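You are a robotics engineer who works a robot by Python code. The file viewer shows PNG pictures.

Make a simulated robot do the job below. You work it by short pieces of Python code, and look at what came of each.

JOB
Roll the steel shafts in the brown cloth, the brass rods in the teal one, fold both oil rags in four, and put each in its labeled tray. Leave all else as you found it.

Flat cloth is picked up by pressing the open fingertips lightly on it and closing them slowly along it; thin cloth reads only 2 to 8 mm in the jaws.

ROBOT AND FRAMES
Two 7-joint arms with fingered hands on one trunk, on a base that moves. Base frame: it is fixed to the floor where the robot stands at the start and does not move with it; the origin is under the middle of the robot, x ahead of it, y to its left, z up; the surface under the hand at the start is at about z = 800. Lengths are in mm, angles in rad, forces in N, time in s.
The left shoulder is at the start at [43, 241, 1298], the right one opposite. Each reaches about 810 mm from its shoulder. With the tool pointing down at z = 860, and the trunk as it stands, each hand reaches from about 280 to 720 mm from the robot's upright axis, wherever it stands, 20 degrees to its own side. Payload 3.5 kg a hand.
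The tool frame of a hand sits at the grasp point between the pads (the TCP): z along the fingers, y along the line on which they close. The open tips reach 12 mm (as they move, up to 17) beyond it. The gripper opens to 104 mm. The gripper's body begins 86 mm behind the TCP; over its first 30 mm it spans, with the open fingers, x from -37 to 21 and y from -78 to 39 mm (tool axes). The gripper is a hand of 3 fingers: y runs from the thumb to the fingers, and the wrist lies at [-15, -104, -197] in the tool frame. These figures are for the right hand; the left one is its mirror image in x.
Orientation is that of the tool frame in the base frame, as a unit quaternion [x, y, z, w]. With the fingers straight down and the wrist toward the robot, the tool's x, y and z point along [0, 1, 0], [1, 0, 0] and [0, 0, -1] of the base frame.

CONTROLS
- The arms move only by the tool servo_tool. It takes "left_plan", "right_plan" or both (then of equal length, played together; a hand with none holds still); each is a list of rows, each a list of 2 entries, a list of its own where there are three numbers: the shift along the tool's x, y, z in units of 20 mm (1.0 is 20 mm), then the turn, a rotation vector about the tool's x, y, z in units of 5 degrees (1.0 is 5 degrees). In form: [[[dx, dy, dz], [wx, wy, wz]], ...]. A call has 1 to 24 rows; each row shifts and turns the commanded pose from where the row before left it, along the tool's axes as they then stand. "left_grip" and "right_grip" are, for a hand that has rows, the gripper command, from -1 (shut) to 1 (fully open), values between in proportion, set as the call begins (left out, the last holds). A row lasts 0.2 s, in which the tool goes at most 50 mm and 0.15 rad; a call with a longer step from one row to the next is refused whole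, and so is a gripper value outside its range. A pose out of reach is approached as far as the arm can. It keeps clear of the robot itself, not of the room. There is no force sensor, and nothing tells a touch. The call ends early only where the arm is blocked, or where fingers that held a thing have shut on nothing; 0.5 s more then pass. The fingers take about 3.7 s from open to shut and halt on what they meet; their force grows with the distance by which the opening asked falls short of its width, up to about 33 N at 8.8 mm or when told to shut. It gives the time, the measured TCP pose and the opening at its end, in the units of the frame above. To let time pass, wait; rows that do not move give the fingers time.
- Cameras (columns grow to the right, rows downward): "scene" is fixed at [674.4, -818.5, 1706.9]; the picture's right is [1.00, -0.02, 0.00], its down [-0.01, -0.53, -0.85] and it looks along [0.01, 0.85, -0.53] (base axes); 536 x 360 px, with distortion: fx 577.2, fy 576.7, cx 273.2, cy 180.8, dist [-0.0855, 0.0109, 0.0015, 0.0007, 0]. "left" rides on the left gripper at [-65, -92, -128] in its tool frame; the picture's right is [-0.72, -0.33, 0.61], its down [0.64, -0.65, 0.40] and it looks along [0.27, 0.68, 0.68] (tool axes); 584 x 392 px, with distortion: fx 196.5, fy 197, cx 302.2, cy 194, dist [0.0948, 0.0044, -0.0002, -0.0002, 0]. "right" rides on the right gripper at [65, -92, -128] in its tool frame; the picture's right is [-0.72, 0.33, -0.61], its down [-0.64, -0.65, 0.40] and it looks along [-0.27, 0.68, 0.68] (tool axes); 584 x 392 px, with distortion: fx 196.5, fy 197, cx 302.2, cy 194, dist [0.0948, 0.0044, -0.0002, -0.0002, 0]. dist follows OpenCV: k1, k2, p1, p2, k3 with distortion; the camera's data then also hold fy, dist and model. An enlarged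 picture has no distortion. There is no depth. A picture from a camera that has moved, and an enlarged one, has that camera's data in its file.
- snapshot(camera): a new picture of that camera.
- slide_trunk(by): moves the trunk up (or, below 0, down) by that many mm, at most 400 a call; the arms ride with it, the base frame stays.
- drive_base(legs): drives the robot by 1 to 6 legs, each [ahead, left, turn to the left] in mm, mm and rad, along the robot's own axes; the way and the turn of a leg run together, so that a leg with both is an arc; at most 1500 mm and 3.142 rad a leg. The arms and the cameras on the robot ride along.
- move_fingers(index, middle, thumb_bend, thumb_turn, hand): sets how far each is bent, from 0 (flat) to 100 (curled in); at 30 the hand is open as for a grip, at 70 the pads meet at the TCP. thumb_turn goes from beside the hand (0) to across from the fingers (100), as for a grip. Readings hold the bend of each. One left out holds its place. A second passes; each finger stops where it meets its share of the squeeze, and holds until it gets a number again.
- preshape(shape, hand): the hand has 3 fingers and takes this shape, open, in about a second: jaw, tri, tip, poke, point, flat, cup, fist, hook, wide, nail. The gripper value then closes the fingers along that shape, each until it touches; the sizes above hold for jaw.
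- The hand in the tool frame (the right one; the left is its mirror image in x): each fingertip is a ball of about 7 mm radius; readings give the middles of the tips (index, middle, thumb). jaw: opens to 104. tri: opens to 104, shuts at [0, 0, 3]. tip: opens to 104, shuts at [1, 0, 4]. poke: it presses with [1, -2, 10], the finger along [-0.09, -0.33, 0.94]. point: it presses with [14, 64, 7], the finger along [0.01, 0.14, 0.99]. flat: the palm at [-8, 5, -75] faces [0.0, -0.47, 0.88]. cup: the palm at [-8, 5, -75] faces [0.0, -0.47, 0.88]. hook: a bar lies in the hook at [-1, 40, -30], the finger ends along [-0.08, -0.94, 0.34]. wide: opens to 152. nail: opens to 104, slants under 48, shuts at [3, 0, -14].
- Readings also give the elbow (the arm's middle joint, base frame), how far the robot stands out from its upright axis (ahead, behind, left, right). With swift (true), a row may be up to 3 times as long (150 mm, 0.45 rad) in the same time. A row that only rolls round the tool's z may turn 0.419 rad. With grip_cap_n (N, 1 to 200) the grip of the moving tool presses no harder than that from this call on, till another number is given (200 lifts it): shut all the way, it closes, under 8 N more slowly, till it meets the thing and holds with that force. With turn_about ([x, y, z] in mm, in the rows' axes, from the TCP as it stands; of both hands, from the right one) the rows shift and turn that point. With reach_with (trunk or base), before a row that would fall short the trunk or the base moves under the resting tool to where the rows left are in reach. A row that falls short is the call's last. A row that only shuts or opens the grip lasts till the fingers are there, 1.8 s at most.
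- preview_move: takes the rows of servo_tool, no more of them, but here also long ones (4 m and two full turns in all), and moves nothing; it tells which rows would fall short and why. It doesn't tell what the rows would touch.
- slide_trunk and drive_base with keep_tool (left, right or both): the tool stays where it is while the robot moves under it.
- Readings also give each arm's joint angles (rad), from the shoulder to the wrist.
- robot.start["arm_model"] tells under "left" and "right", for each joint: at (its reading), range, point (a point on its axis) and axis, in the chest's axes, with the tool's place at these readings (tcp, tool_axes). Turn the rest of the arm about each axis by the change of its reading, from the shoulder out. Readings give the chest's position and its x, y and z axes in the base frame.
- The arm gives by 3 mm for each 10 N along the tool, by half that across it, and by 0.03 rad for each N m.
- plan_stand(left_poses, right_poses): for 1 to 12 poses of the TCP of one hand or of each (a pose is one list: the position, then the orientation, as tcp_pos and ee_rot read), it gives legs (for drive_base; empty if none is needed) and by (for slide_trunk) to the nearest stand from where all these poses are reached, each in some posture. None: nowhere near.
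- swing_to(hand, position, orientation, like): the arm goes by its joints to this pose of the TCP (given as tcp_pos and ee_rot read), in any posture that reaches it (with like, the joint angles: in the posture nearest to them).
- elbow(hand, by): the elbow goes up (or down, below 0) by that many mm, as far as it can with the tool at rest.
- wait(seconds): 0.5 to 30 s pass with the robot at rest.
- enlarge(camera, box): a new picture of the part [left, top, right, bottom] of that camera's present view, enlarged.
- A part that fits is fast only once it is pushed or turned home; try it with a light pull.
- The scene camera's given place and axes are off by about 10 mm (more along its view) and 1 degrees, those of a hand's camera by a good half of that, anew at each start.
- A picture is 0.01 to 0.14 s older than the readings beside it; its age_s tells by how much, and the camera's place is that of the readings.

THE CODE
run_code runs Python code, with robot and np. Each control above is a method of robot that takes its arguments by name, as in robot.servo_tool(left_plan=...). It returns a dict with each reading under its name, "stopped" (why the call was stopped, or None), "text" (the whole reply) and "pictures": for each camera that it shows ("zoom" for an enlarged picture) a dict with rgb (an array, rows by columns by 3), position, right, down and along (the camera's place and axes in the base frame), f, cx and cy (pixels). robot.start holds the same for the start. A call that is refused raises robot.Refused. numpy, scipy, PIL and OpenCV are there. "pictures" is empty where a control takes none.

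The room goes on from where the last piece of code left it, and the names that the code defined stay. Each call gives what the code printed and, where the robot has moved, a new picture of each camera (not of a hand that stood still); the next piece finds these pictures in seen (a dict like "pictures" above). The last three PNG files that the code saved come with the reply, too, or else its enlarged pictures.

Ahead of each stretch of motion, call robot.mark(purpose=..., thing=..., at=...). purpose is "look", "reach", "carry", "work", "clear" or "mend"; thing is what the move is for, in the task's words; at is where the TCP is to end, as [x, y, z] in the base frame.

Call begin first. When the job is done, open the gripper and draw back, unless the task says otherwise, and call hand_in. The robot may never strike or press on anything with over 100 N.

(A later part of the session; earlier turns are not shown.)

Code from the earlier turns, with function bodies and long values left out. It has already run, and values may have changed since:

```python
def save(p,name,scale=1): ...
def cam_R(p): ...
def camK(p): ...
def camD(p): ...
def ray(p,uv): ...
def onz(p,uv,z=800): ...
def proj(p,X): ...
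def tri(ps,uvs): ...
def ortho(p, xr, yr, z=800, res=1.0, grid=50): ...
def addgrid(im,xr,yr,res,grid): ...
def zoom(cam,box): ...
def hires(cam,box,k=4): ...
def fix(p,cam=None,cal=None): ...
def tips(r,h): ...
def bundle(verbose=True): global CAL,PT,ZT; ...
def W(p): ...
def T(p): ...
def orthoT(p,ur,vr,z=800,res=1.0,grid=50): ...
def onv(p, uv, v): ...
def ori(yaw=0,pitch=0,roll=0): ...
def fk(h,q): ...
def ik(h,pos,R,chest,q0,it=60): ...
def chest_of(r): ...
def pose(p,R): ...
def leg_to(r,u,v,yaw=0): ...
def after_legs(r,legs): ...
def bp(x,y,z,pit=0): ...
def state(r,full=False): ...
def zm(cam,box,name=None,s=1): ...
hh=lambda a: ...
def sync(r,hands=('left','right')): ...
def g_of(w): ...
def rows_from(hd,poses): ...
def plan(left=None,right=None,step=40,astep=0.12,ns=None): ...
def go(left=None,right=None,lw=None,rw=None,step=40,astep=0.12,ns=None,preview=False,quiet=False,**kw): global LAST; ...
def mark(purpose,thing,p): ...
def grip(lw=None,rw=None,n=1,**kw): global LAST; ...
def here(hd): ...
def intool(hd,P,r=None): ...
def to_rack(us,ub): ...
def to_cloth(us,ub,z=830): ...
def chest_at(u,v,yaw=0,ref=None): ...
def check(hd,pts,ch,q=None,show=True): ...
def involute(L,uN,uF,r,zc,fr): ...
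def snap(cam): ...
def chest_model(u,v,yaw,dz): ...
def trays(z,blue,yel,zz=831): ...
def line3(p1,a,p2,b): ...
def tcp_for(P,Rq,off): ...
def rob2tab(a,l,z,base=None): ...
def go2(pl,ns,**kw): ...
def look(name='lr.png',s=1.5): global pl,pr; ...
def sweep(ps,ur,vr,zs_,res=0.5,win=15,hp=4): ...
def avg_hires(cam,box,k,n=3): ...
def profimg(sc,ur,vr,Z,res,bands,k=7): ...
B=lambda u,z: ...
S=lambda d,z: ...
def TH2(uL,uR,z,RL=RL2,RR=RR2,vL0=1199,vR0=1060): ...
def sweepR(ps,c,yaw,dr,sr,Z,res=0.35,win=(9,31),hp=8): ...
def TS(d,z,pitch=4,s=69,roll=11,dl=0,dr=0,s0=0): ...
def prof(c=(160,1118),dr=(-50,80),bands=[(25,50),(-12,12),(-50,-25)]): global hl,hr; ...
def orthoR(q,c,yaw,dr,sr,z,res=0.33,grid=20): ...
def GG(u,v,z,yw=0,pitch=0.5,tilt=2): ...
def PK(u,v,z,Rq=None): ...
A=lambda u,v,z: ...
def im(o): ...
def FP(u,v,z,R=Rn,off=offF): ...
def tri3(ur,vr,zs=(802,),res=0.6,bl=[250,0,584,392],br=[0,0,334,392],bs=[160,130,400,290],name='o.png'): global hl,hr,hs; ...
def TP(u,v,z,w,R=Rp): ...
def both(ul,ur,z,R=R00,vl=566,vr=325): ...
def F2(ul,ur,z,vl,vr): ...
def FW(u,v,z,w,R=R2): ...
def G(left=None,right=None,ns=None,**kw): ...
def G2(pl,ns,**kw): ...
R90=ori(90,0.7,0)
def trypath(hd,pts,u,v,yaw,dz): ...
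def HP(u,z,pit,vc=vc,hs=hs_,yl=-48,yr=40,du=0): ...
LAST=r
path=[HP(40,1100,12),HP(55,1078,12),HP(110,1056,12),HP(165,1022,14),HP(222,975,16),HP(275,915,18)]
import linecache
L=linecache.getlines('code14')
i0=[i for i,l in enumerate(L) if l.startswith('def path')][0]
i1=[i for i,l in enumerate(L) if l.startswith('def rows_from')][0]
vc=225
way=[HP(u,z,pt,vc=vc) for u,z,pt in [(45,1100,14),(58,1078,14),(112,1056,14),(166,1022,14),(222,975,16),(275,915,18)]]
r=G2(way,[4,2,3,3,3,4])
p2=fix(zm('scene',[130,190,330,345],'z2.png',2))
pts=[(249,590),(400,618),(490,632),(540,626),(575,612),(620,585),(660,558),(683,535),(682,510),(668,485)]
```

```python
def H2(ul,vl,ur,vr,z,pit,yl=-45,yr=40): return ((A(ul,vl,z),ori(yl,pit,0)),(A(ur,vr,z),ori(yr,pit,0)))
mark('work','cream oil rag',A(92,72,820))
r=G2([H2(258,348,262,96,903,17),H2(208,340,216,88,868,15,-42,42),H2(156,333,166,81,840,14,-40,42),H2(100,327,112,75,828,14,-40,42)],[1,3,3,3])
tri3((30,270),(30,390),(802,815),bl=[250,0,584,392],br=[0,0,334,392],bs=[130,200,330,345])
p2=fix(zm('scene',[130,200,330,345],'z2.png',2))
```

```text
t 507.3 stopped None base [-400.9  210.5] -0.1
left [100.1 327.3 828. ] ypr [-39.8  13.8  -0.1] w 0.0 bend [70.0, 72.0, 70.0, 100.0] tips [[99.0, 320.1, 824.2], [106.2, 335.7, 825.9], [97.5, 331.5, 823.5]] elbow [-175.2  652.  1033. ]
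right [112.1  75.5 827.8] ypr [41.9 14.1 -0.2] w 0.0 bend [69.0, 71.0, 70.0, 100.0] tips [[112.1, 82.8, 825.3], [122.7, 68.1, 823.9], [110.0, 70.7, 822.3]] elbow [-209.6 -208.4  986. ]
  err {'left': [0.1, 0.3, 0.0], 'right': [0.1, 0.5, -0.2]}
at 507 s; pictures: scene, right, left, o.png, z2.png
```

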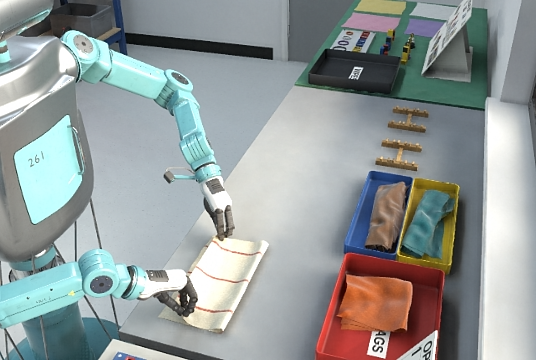

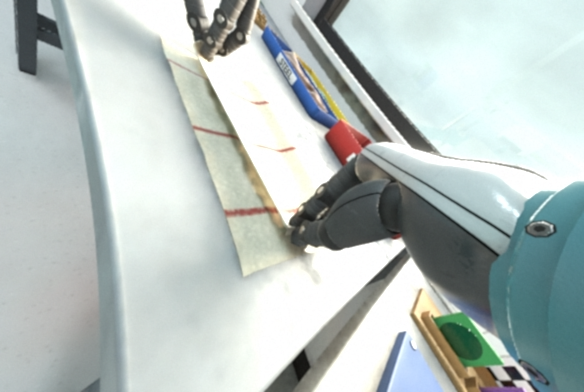

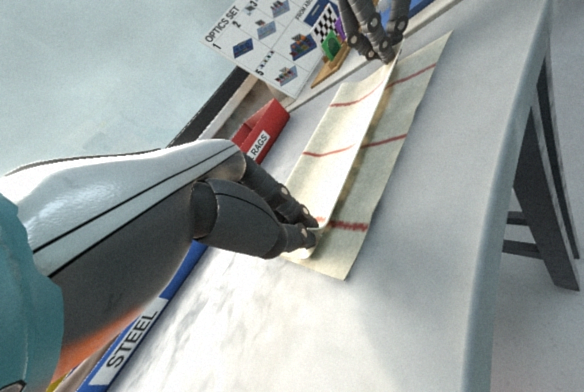

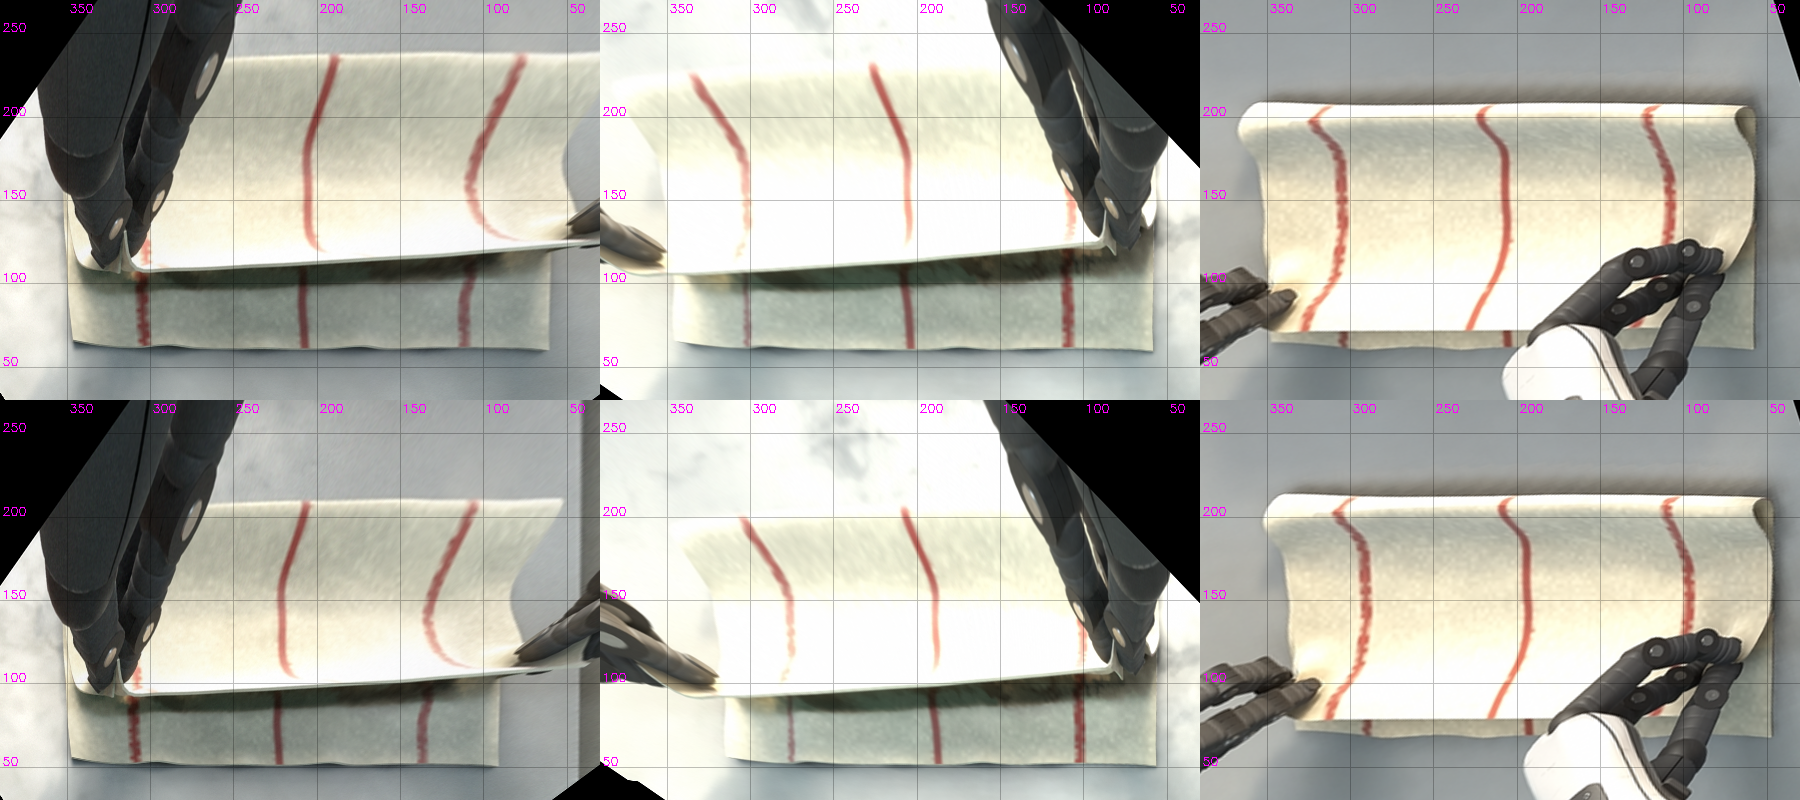

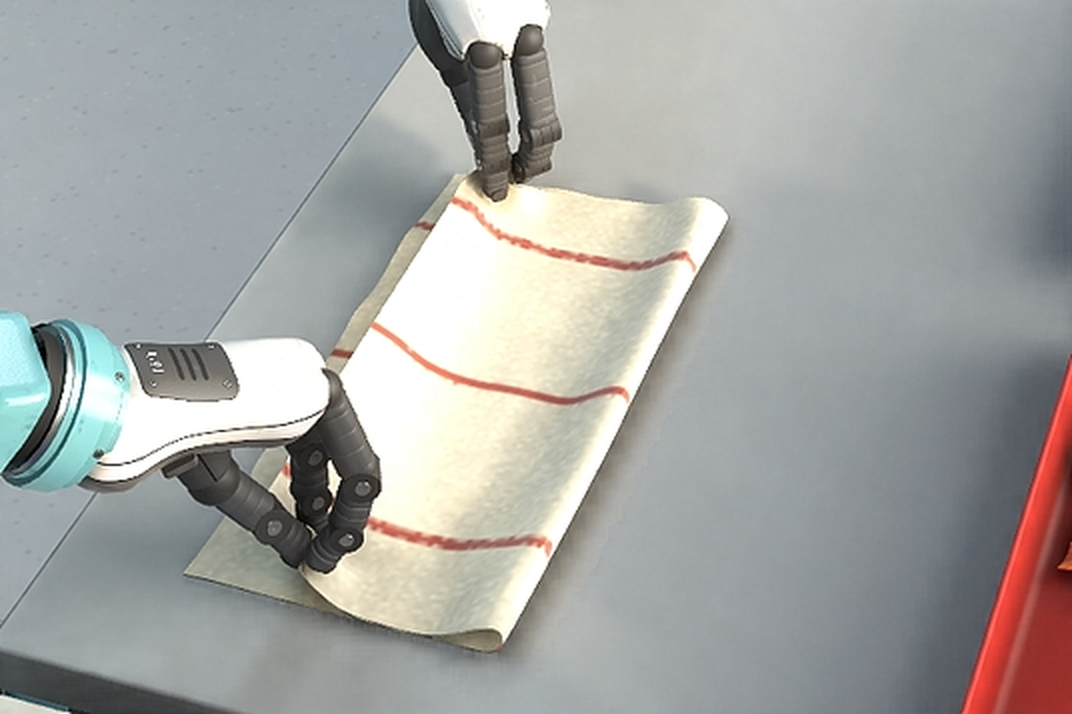

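```python
r=G2([H2(75,326,75,75,819,14,-40,42)],[3],quiet=True)
mark('clear','cream oil rag',A(80,75,870))
r=G2([H2(73,327,73,74,824,14,-40,42),H2(72,329,72,72,836,12,-40,42),H2(85,335,85,75,875,6,-38,48)],[3,2,2],lw=36,rw=36)
tri3((30,270),(30,390),(802,815),bl=[250,0,584,392],br=[0,0,334,392],bs=[130,200,330,345])
p2=fix(zm('scene',[130,200,330,345],'z2.png',2))
```

```text
t 510.6 stopped None base [-400.9  210.5] -0.1
left [ 84.6 335.3 875.1] ypr [-38.1   5.9   0.1] w 37.2 bend [56.0, 56.0, 56.0, 100.0] tips [[100.2, 314.8, 874.1], [111.8, 328.4, 873.5], [64.8, 351.5, 869.2]] elbow [-157.4  658.1 1060. ]
right [ 84.6  75.4 874.6] ypr [47.7  6.  -0. ] w 35.7 bend [56.0, 56.0, 56.0, 100.0] tips [[97.2, 97.7, 873.0], [110.5, 86.9, 873.7], [67.1, 56.1, 868.0]] elbow [-185.4 -220.3 1014. ]
  err {'left': [-0.4, 0.3, 0.1], 'right': [-0.4, 0.4, -0.4]}
at 511 s; pictures: scene, right, left, o.png, z2.png
```

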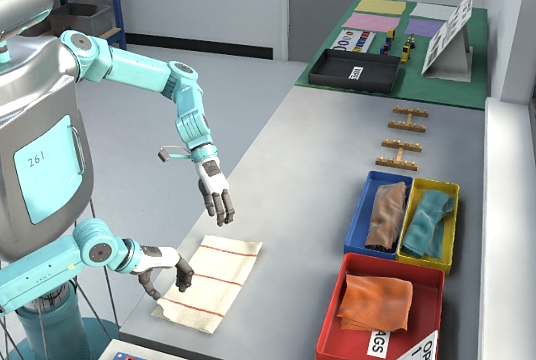

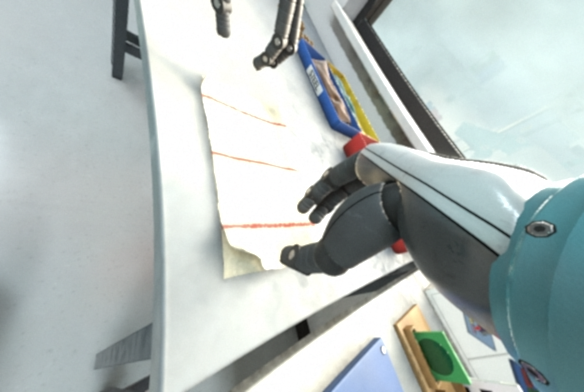

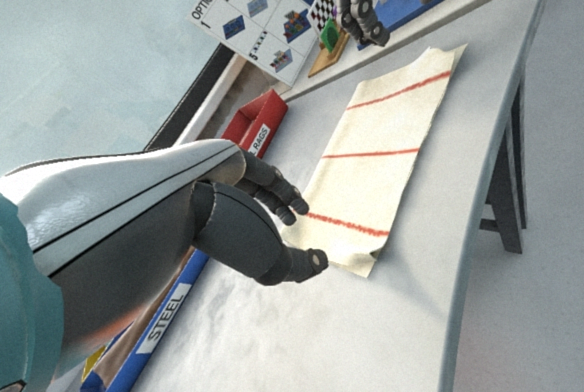

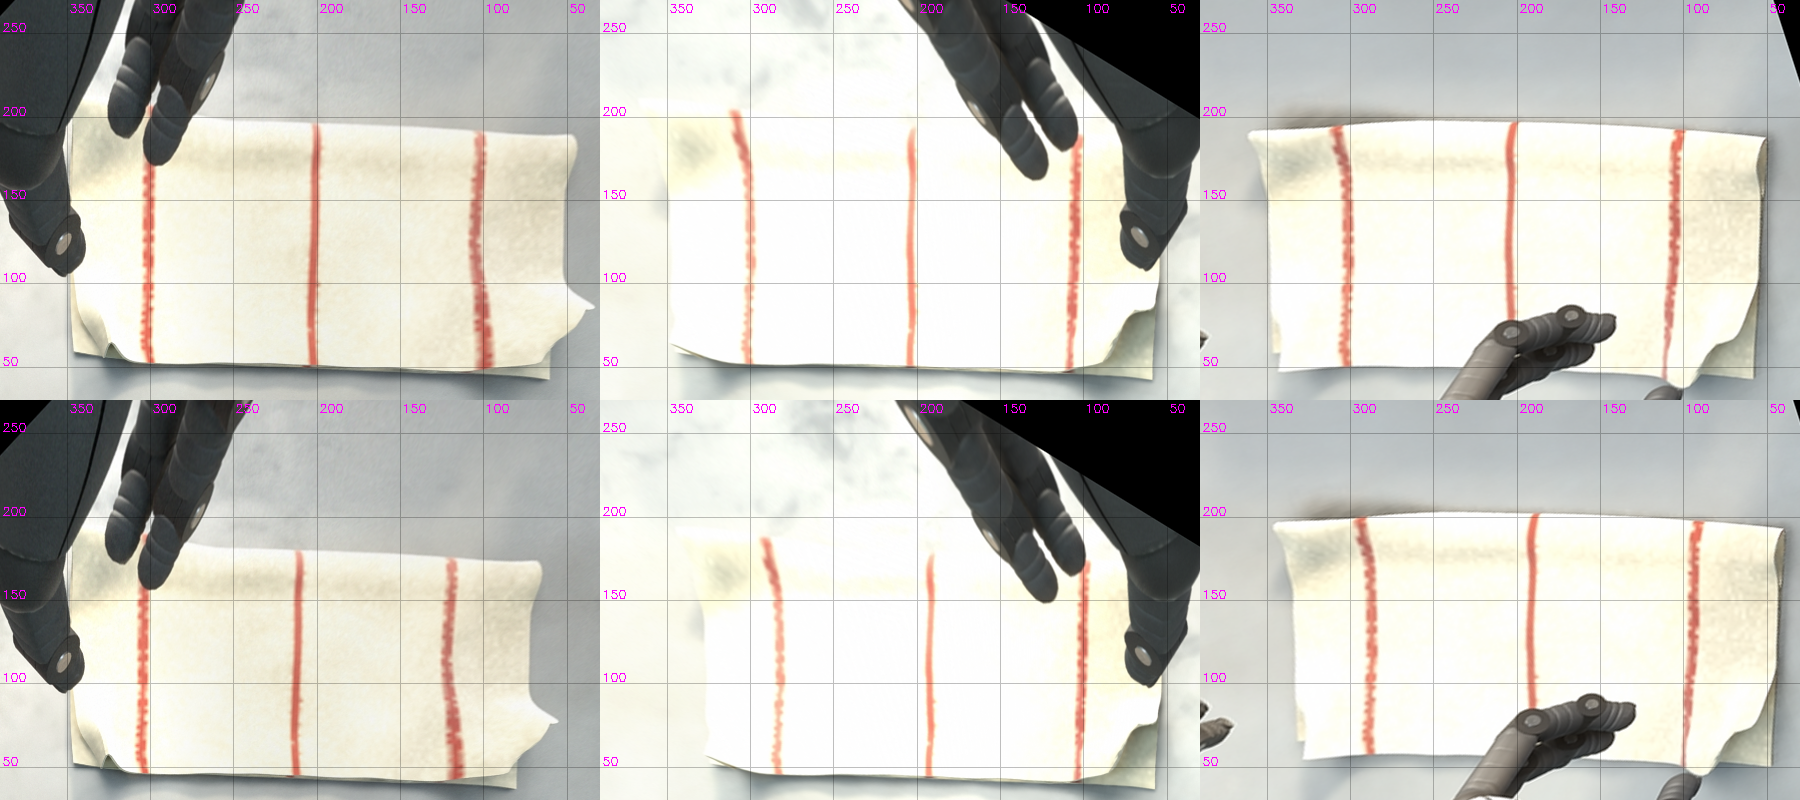

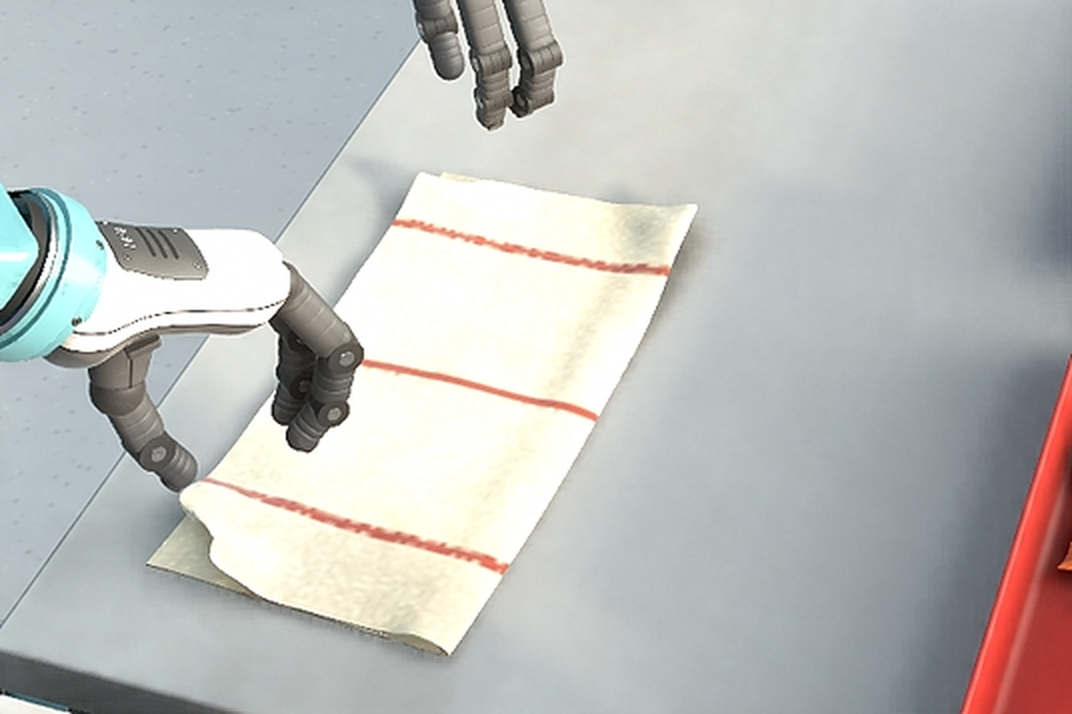

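```python
pa=fix(zm('left',[170,0,370,150],'z1.png',2))
pb=fix(zm('scene',[300,240,480,360],'z2.png',2))
```

```text
at 511 s; pictures: z1.png, z2.png
```

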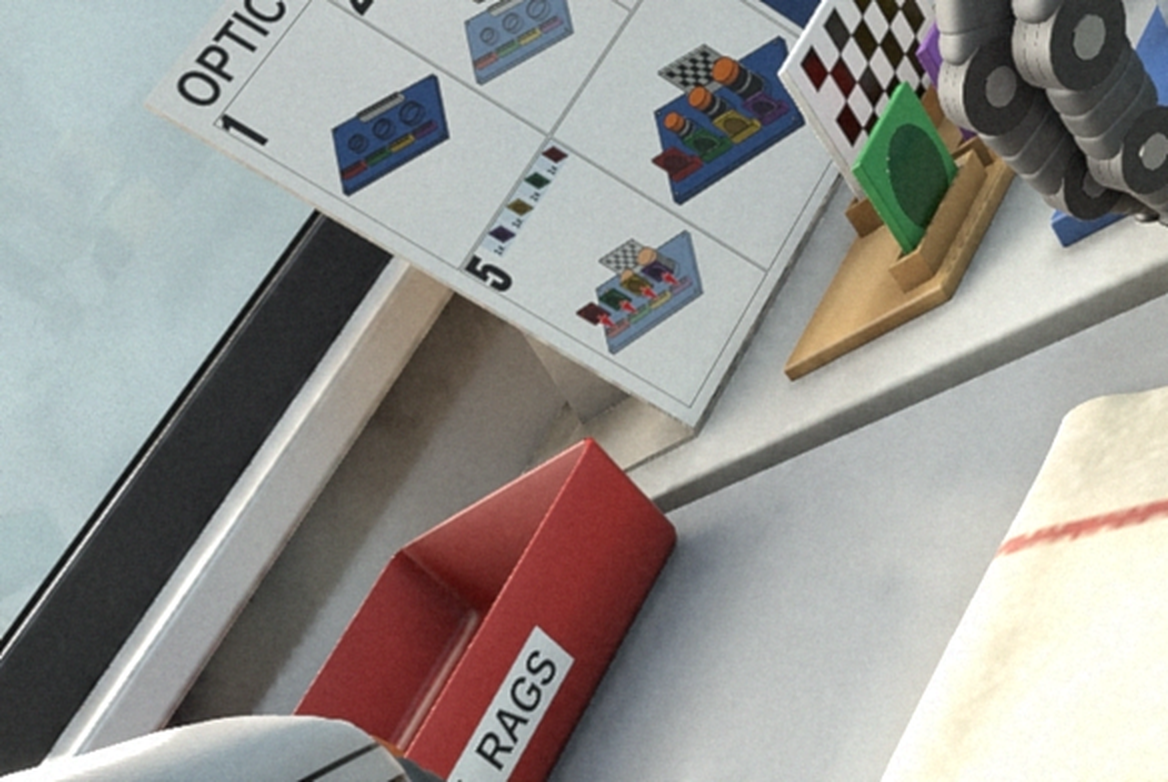

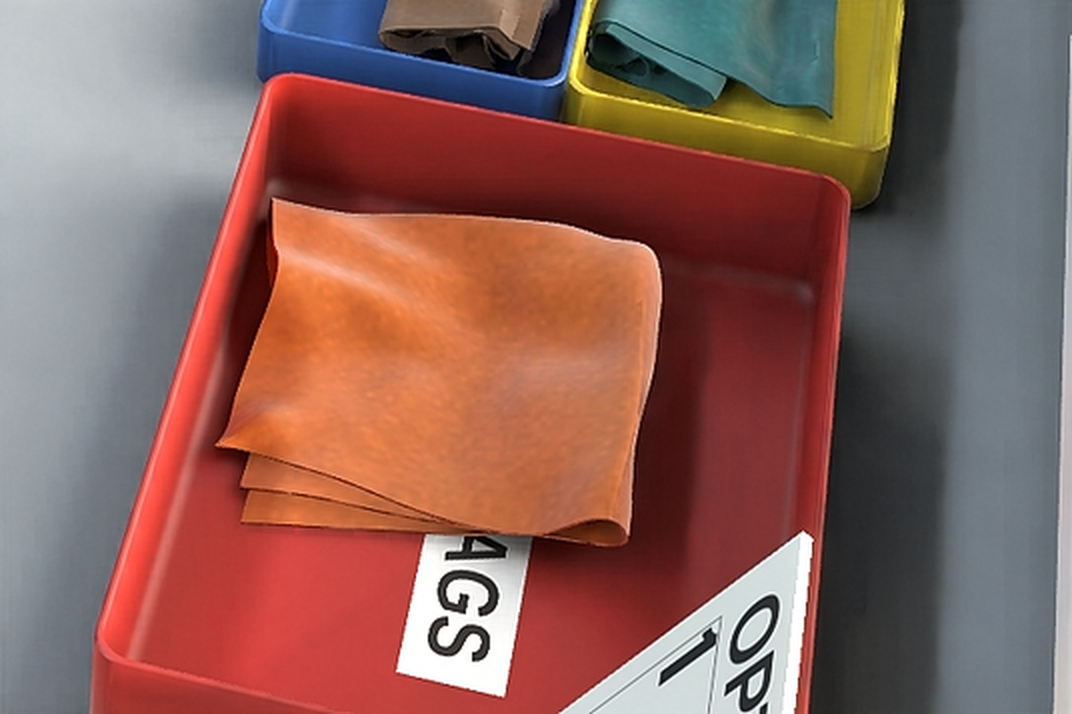

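```python
X=tri([pa,pb],[(146,102),(803,532)]); print('sign top',np.round(T(X[0])),np.round(X[1],1))
X=tri([pa,pb],[(232,113),(719,617)]); print('frame corner',np.round(T(X[0])),np.round(X[1],1))
print('sign foot',np.round(T(onz(pa,[(695,432)],801)[0])))
X=tri([pa,pb],[(588,438),(97,645)]); print('tray rim NR',np.round(T(X[0])),np.round(X[1],1))
pts=[(A(503,50,1000),ori(90,-12,0)),(A(503,45,945),ori(90,-14,0)),(A(503,90,885),ori(90,-3,0)),(A(503,150,840),ori(90,18,-3))]
for b in [(-215,250,35,-100),(-215,220,35,-100),(-215,230,30,-100)]: trypath('right',pts,*b)
```

```text
sign top [ 604.  -57. 1065.] [0.2 0.2]
frame corner [ 586.  -72. 1039.] [4. 4.]
sign foot [464. -63. 801.]
tray rim NR [411.  26. 861.] [1.2 1.2]
base -215 250 35 -100
right [503.0, 50.0, 1000.0] err 0.2 0.0 [1.27, 1.1, -0.62, 0.86, 1.48, -1.73, -1.28] elbow [246.0, -40.0, 1154.0]
right [503.0, 45.0, 945.0] err 0.1 0.0 [1.14, 1.1, -0.63, 0.85, 1.49, -1.62, -1.32] elbow [241.0, -42.0, 1134.0]
right [503.0, 90.0, 885.0] err 0.0 0.0 [1.0, 1.01, -0.56, 0.75, 1.64, -1.47, -1.43] elbow [239.0, -27.0, 1103.0]
right [503.0, 150.0, 840.0] err 0.0 0.0 [0.93, 0.85, -0.41, 0.48, 1.88, -1.39, -1.76] elbow [238.0, 6.0, 1070.0]
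base -215 220 35 -100
right [503.0, 50.0, 1000.0] err 0.0 0.0 [1.28, 1.07, -0.65, 0.91, 1.49, -1.71, -1.2] elbow [250.0, -61.0, 1151.0]
right [503.0, 45.0, 945.0] err 0.1 0.0 [1.16, 1.07, -0.66, 0.9, 1.49, -1.6, -1.24] elbow [245.0, -63.0, 1132.0]
right [503.0, 90.0, 885.0] err 0.0 0.0 [1.02, 0.98, -0.59, 0.8, 1.63, -1.44, -1.36] elbow [242.0, -49.0, 1100.0]
right [503.0, 150.0, 840.0] err 0.2 0.0 [0.91, 0.83, -0.44, 0.58, 1.89, -1.33, -1.68] elbow [236.0, -20.0, 1063.0]
base -215 230 30 -100
right [503.0, 50.0, 1000.0] err 0.1 0.0 [1.42, 0.92, -0.75, 0.75, 1.44, -1.71, -1.27] elbow [245.0, -45.0, 1160.0]
right [503.0, 45.0, 945.0] err 0.1 0.0 [1.31, 0.91, -0.76, 0.75, 1.44, -1.61, -1.31] elbow [241.0, -46.0, 1138.0]
right [503.0, 90.0, 885.0] err 0.0 0.0 [1.19, 0.82, -0.68, 0.62, 1.57, -1.47, -1.44] elbow [240.0, -27.0, 1108.0]
right [503.0, 150.0, 840.0] err 1.6 0.2 [1.18, 0.65, -0.54, 0.2, 1.8, -1.4, -1.86] elbow [244.0, 21.0, 1093.0]
at 511 s; pictures: none, as the robot has not moved
```

```python
mark('reach','cream oil rag',A(119,203,811))
R91=ori(89,0.7,0)
Lp=(A(50,430,890),ori(-20,0,0))
r=G2([(Lp,(A(112,180,860),ori(80,2,0))),(Lp,(A(119,203,830),R91)),(Lp,(A(119,203,815),R91)),(Lp,(A(119,203,810.6),R91))],[6,3,2,2],rw=84)
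mark('work','cream oil rag',A(119,203,813))
r=G(right=[(A(119,203,811),R91),(A(119,203,812.5),R91),(A(119,203,813),R91)],ns=[7,7,3],rw=0,grip_cap_n=25)
print(r['right_fingertips'])
p1=fix(zm('scene',[130,200,330,345],'z1.png',2))
p2=fix(zm('left',[300,0,584,260],'z2.png',2))
```

```text
t 513.6 stopped None base [-400.9  210.5] -0.1
left [ 49.2 429.4 890. ] ypr [-20.1   0.2  -0.1] w 37.2 bend [56.0, 56.0, 56.0, 100.0] tips [[70.2, 414.8, 886.6], [77.0, 431.3, 885.9], [24.9, 438.9, 886.7]] elbow [-207.6  706.5 1091. ]
right [118.9 203.4 812.6] ypr [88.9  1.1 -0. ] w 84.9 bend [38.0, 38.0, 37.0, 98.0] tips [[113.3, 252.5, 809.8], [130.8, 252.1, 809.5], [117.8, 151.5, 809.0]] elbow [ -91.1  -72.8 1021. ]
  err {'left': [-0.8, -0.6, 0.0], 'right': [-0.1, 0.4, 2.0]}
t 520.6 stopped None base [-400.9  210.5] -0.1
left [ 49.6 429.8 890.4] ypr [-20.1   0.2  -0.1] w 37.2 bend [56.0, 56.0, 56.0, 100.0] tips [[70.6, 415.2, 887.0], [77.4, 431.8, 886.3], [25.3, 439.3, 887.1]] elbow [-207.9  707.4 1091. ]
right [119.2 203.8 813.7] ypr [88.9  0.9  0. ] w 0.0 bend [71.0, 72.0, 66.0, 100.0] tips [[113.3, 204.0, 811.2], [131.4, 199.7, 810.8], [119.6, 190.4, 810.6]] elbow [ -90.2  -72.5 1021. ]
  err {'right': [0.2, 0.8, 0.7]}
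[[5.9, 0.1, 2.5], [-12.3, -3.9, 2.8], [-0.7, -13.4, 2.9]]
at 521 s; pictures: scene, right, left, z1.png, z2.png
```

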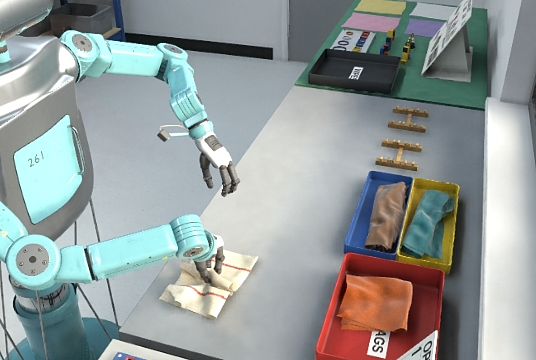

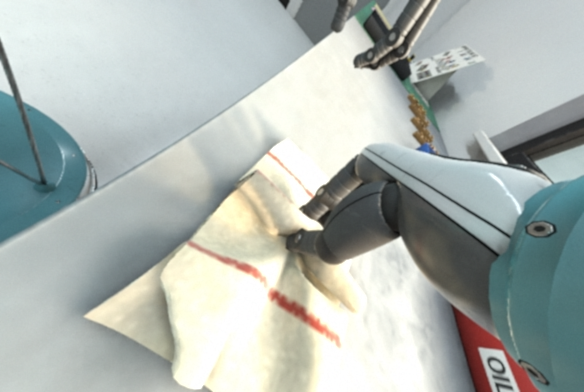

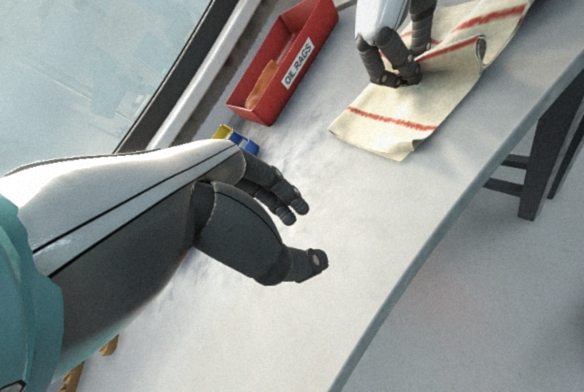

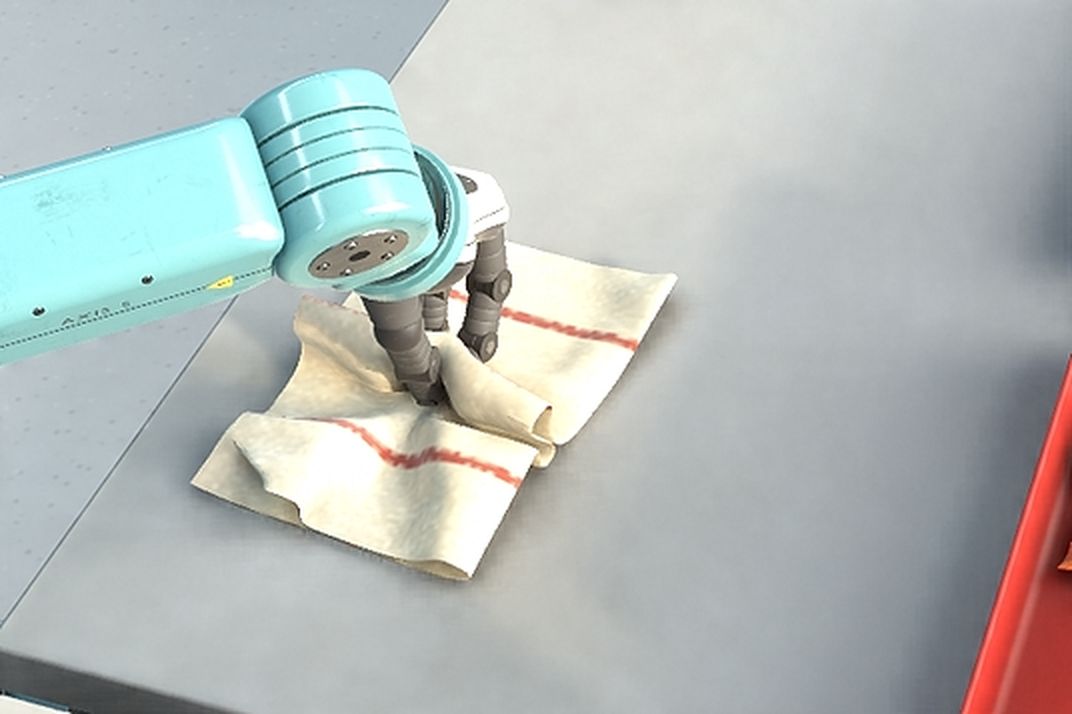

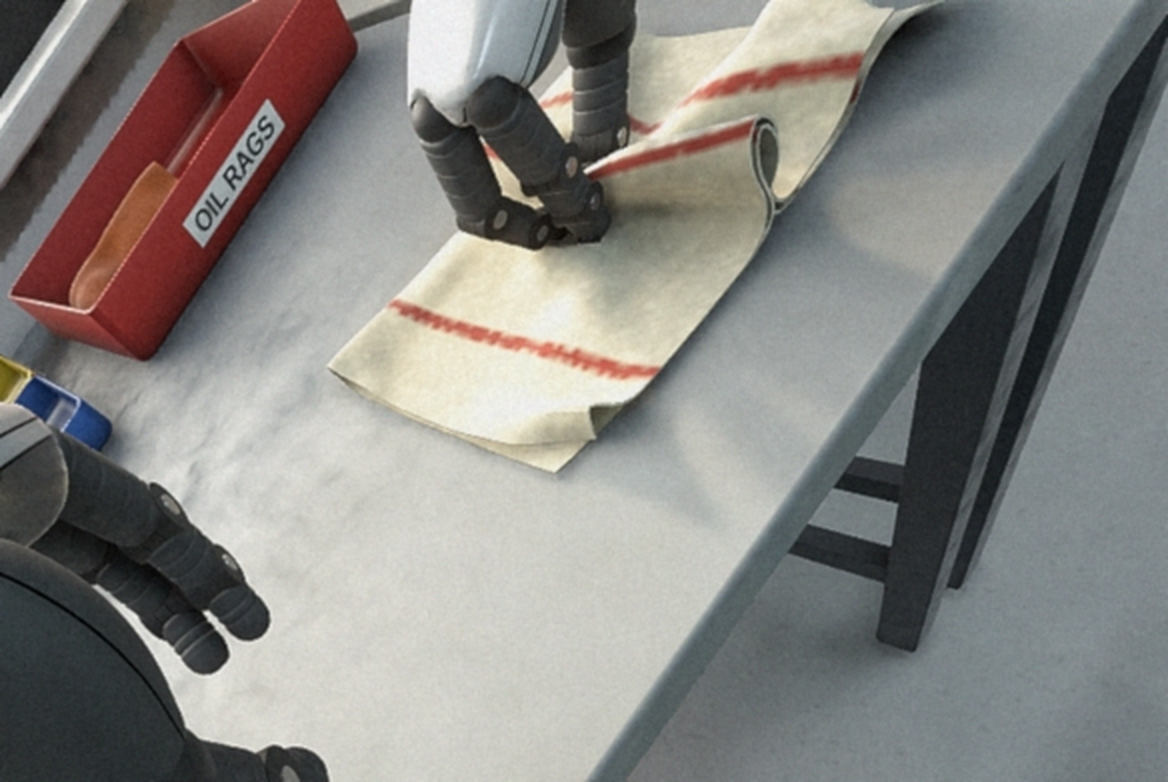

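```python
mark('carry','cream oil rag',A(503,150,840))
r=G(right=[(A(119,200,840),R91),(A(121,198,900),R91),(A(135,195,960),R90),(A(160,190,1005),R90)],ns=[3,4,3,3],grip_cap_n=30)
print(r['right_fingertips'])
p1=fix(zm('scene',[150,170,330,320],'z1.png',2))
p2=fix(zm('left',[300,0,584,200],'z2.png',2))
p3=fix(zm('right',[160,170,380,330],'z3.png',2))
```

```text
t 523.7 stopped None base [-400.9  210.5] -0.1
left [ 49.7 429.8 890.2] ypr [-20.1   0.2  -0.1] w 37.2 bend [56.0, 56.0, 56.0, 100.0] tips [[70.7, 415.2, 886.8], [77.5, 431.7, 886.1], [25.4, 439.3, 886.9]] elbow [-207.6  706.5 1091. ]
right [ 159.8  190.  1005.1] ypr [90.1  0.8  0.4] w 0.0 bend [71.0, 72.0, 66.0, 100.0] tips [[153.9, 190.1, 1002.6], [170.5, 187.8, 1002.1], [158.6, 176.6, 1002.1]] elbow [ -43.7  -69.2 1119. ]
  err {'right': [-0.2, 0.0, 0.1]}
[[5.9, 0.1, 2.5], [-10.7, -2.3, 2.9], [1.3, -13.4, 2.8]]
at 525 s; pictures: scene, right, z1.png, z2.png, z3.png
```

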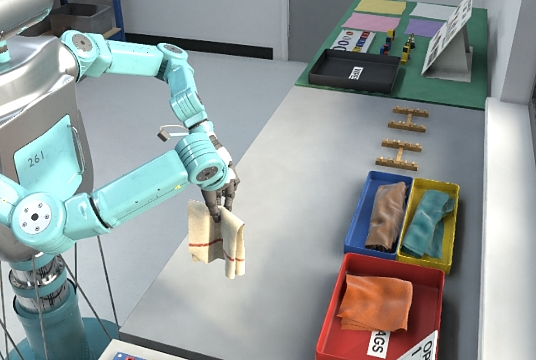

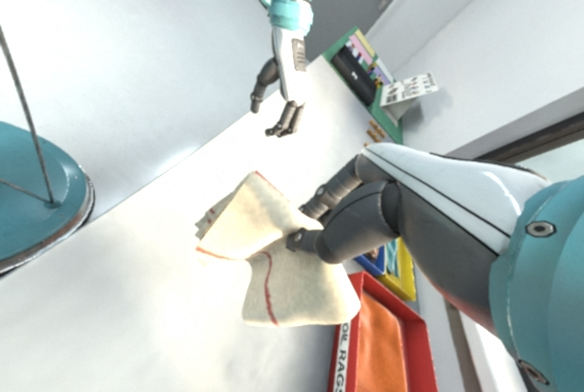

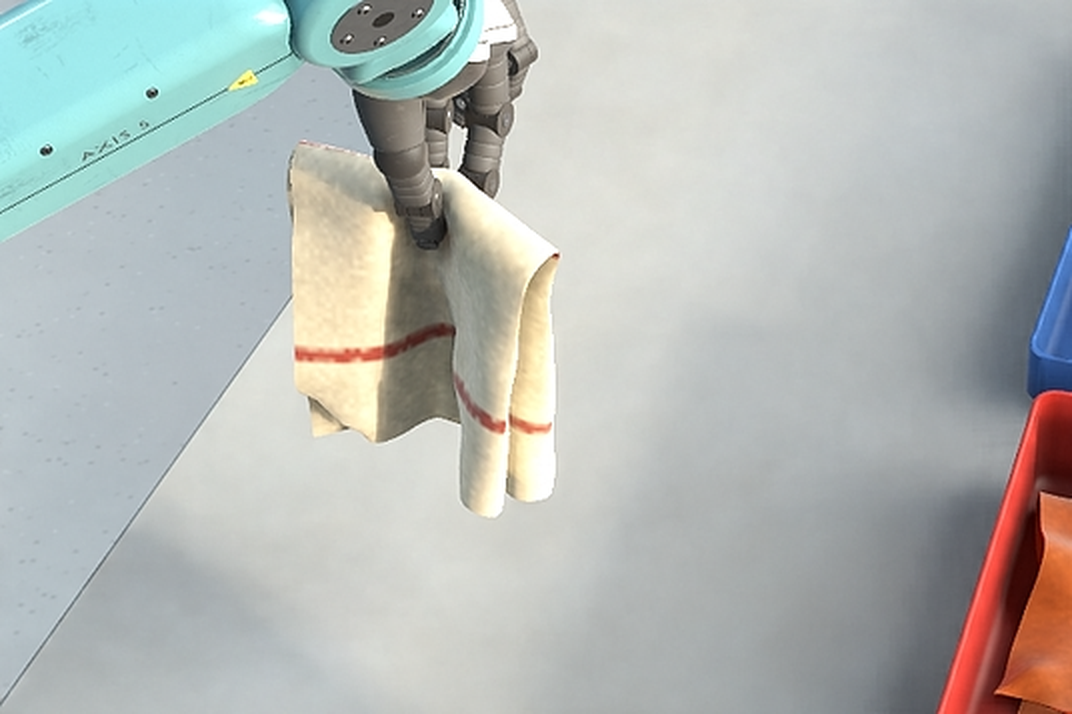

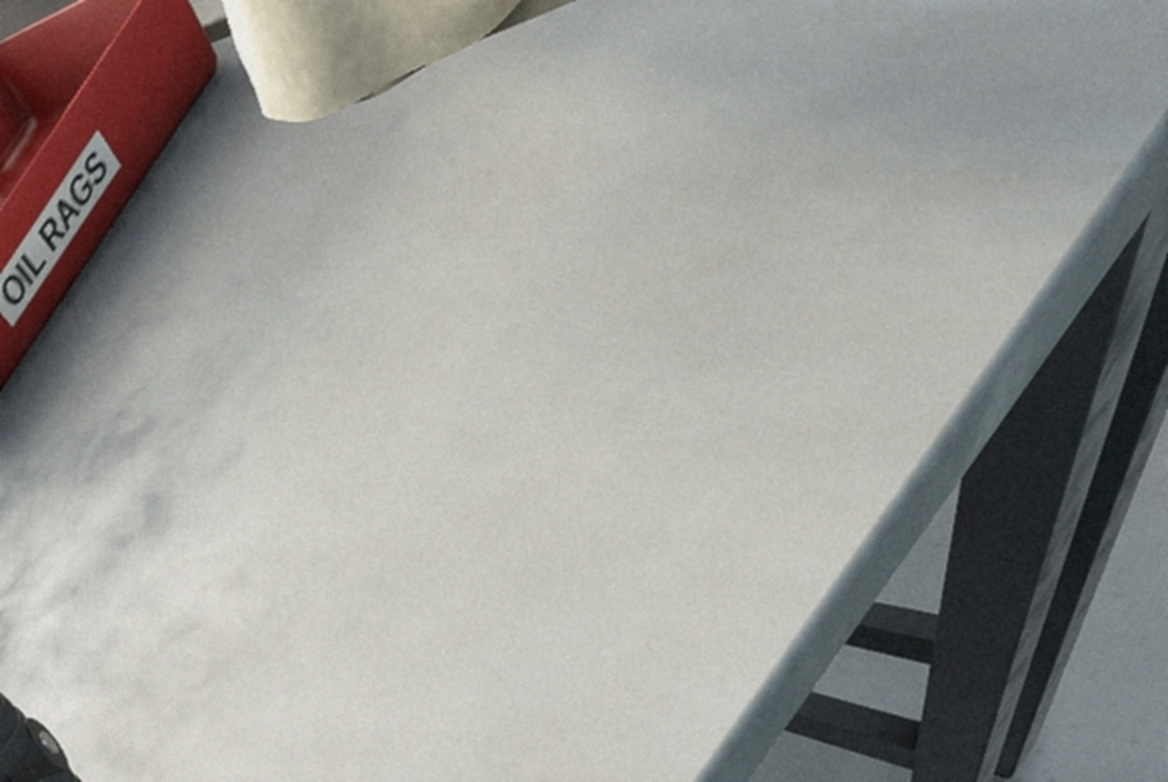

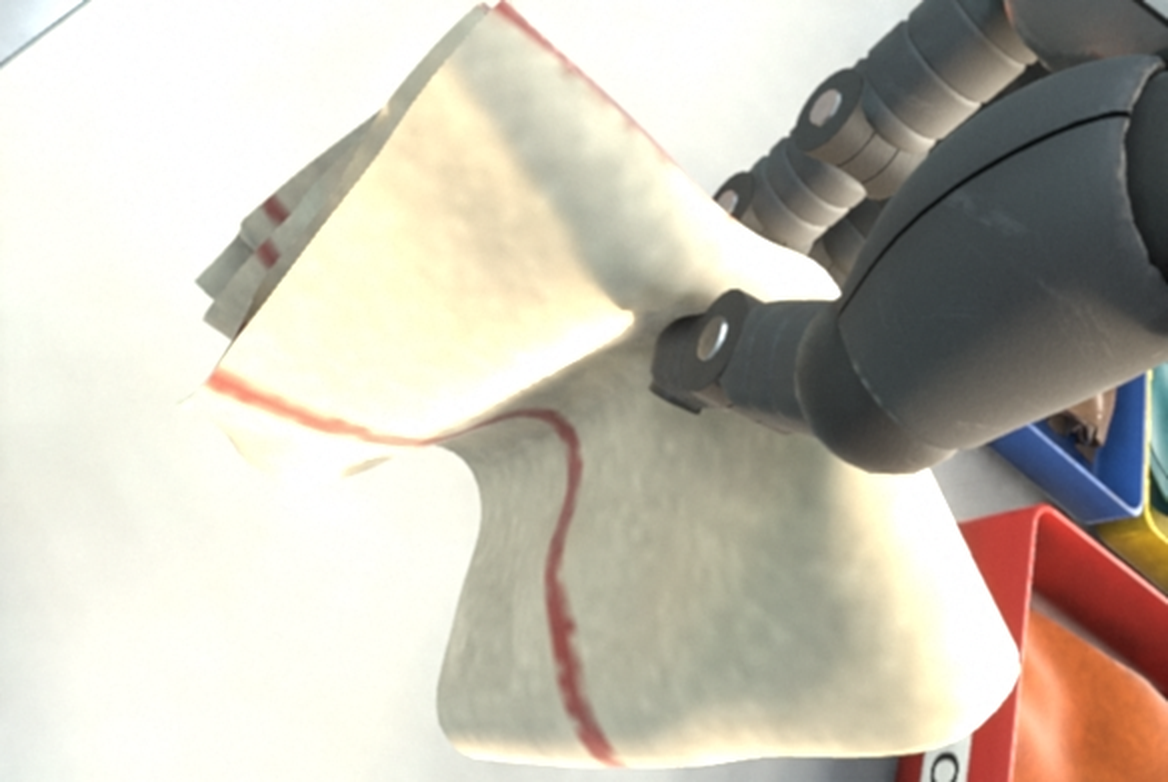

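```python
for a,b in [((483,516),(450,742)),((505,428),(613,764)),((557,256),(1018,660)),((303,142),(497,5)),((295,353),(210,378)),((455,330),(545,413))]:
    X=tri([p1,p3],[a,b]); print(a,b,np.round(T(X[0])),np.round(X[1],1))
r=robot.drive_base(legs=[leg_to(LAST,-222,225,0)]); LAST=r; state(r); sync(r)
r=robot.drive_base(legs=[leg_to(LAST,-215,240,35)],keep_tool='right'); LAST=r; state(r); sync(r)
```

```text
(483, 516) (450, 742) [196. 133. 884.] [0.6 0.6]
(505, 428) (613, 764) [208. 134. 936.] [0.4 0.4]
(557, 256) (1018, 660) [ 226.  157. 1017.] [1.5 1.5]
(303, 142) (497, 5) [  97.  189. 1024.] [0.4 0.4]
(295, 353) (210, 378) [102. 153. 935.] [0.7 0.7]
(455, 330) (545, 413) [163. 186. 937.] [1.1 1.1]
t 527.0 stopped None base [-223.9  224.1] -0.1
left [230.2 445.7 889. ] ypr [-20.    0.   -0.3] w 37.2 bend [56.0, 56.0, 56.0, 100.0] tips [[251.1, 431.1, 885.5], [257.9, 447.7, 884.8], [205.8, 455.2, 885.8]] elbow [ -30.   721.8 1091. ]
right [ 340.9  206.1 1003.7] ypr [90.2  0.8  0.4] w 0.0 bend [71.0, 72.0, 66.0, 100.0] tips [[335.0, 206.2, 1001.2], [351.6, 203.9, 1000.7], [339.6, 192.7, 1000.7]] elbow [ 135.2  -54.5 1119. ]
t 532.5 stopped None base [-214.1  240. ] 34.8
left [ 30.4 679.2 890.3] ypr [14.9  0.2 -0.1] w 37.2 bend [56.0, 56.0, 56.0, 100.0] tips [[56.0, 679.3, 886.9], [52.0, 696.8, 886.2], [5.1, 673.1, 887.0]] elbow [-339.6  758.6 1091. ]
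right [ 338.2  203.9 1005. ] ypr [90.2  1.1  0.1] w 0.0 bend [71.0, 72.0, 66.0, 100.0] tips [[332.3, 204.0, 1002.5], [348.9, 201.7, 1002.0], [336.9, 190.5, 1001.9]] elbow [ 192.4 -129.  1160. ]
at 533 s; pictures: scene, right, left
```

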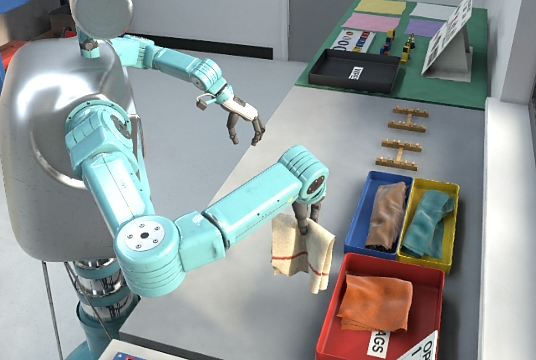

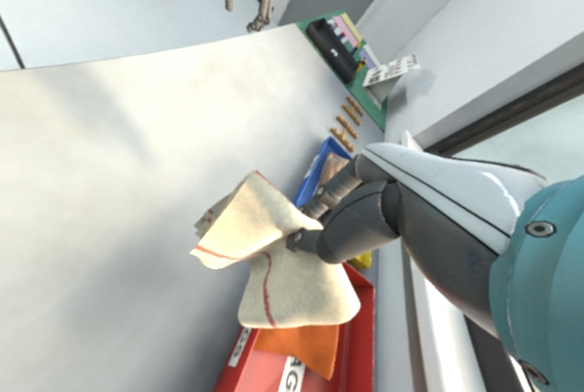

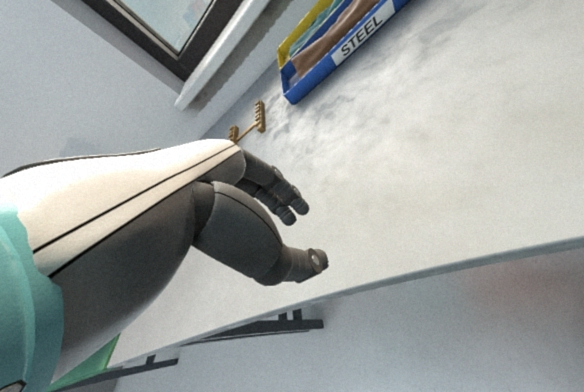

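```python
r=G(right=[(A(430,150,1010),ori(92,-3,0)),(A(500,104,995),ori(94,-8,0)),(A(505,90,938),ori(94,-12,0))],ns=[4,3,4])
p1=fix(zm('scene',[300,220,480,360],'z1.png',2))
p3=fix(zm('right',[130,150,400,392],'z3.png',2))
```

```text
t 537.2 stopped None base [-214.1  240. ] 34.8
left [ 30.4 679.3 890.3] ypr [14.9  0.2 -0.1] w 37.2 bend [56.0, 56.0, 56.0, 100.0] tips [[55.9, 679.4, 886.9], [52.0, 696.9, 886.2], [5.0, 673.2, 887.0]] elbow [-339.6  758.6 1091. ]
right [505.1  90.2 937.7] ypr [ 94.1 -12.2   0. ] w 0.0 bend [71.0, 72.0, 66.0, 100.0] tips [[499.3, 89.4, 935.2], [516.0, 88.1, 935.3], [504.8, 76.5, 937.8]] elbow [ 252.3  -26.1 1123. ]
  err {'right': [0.1, 0.2, -0.3]}
at 538 s; pictures: scene, right, z1.png, z3.png
```

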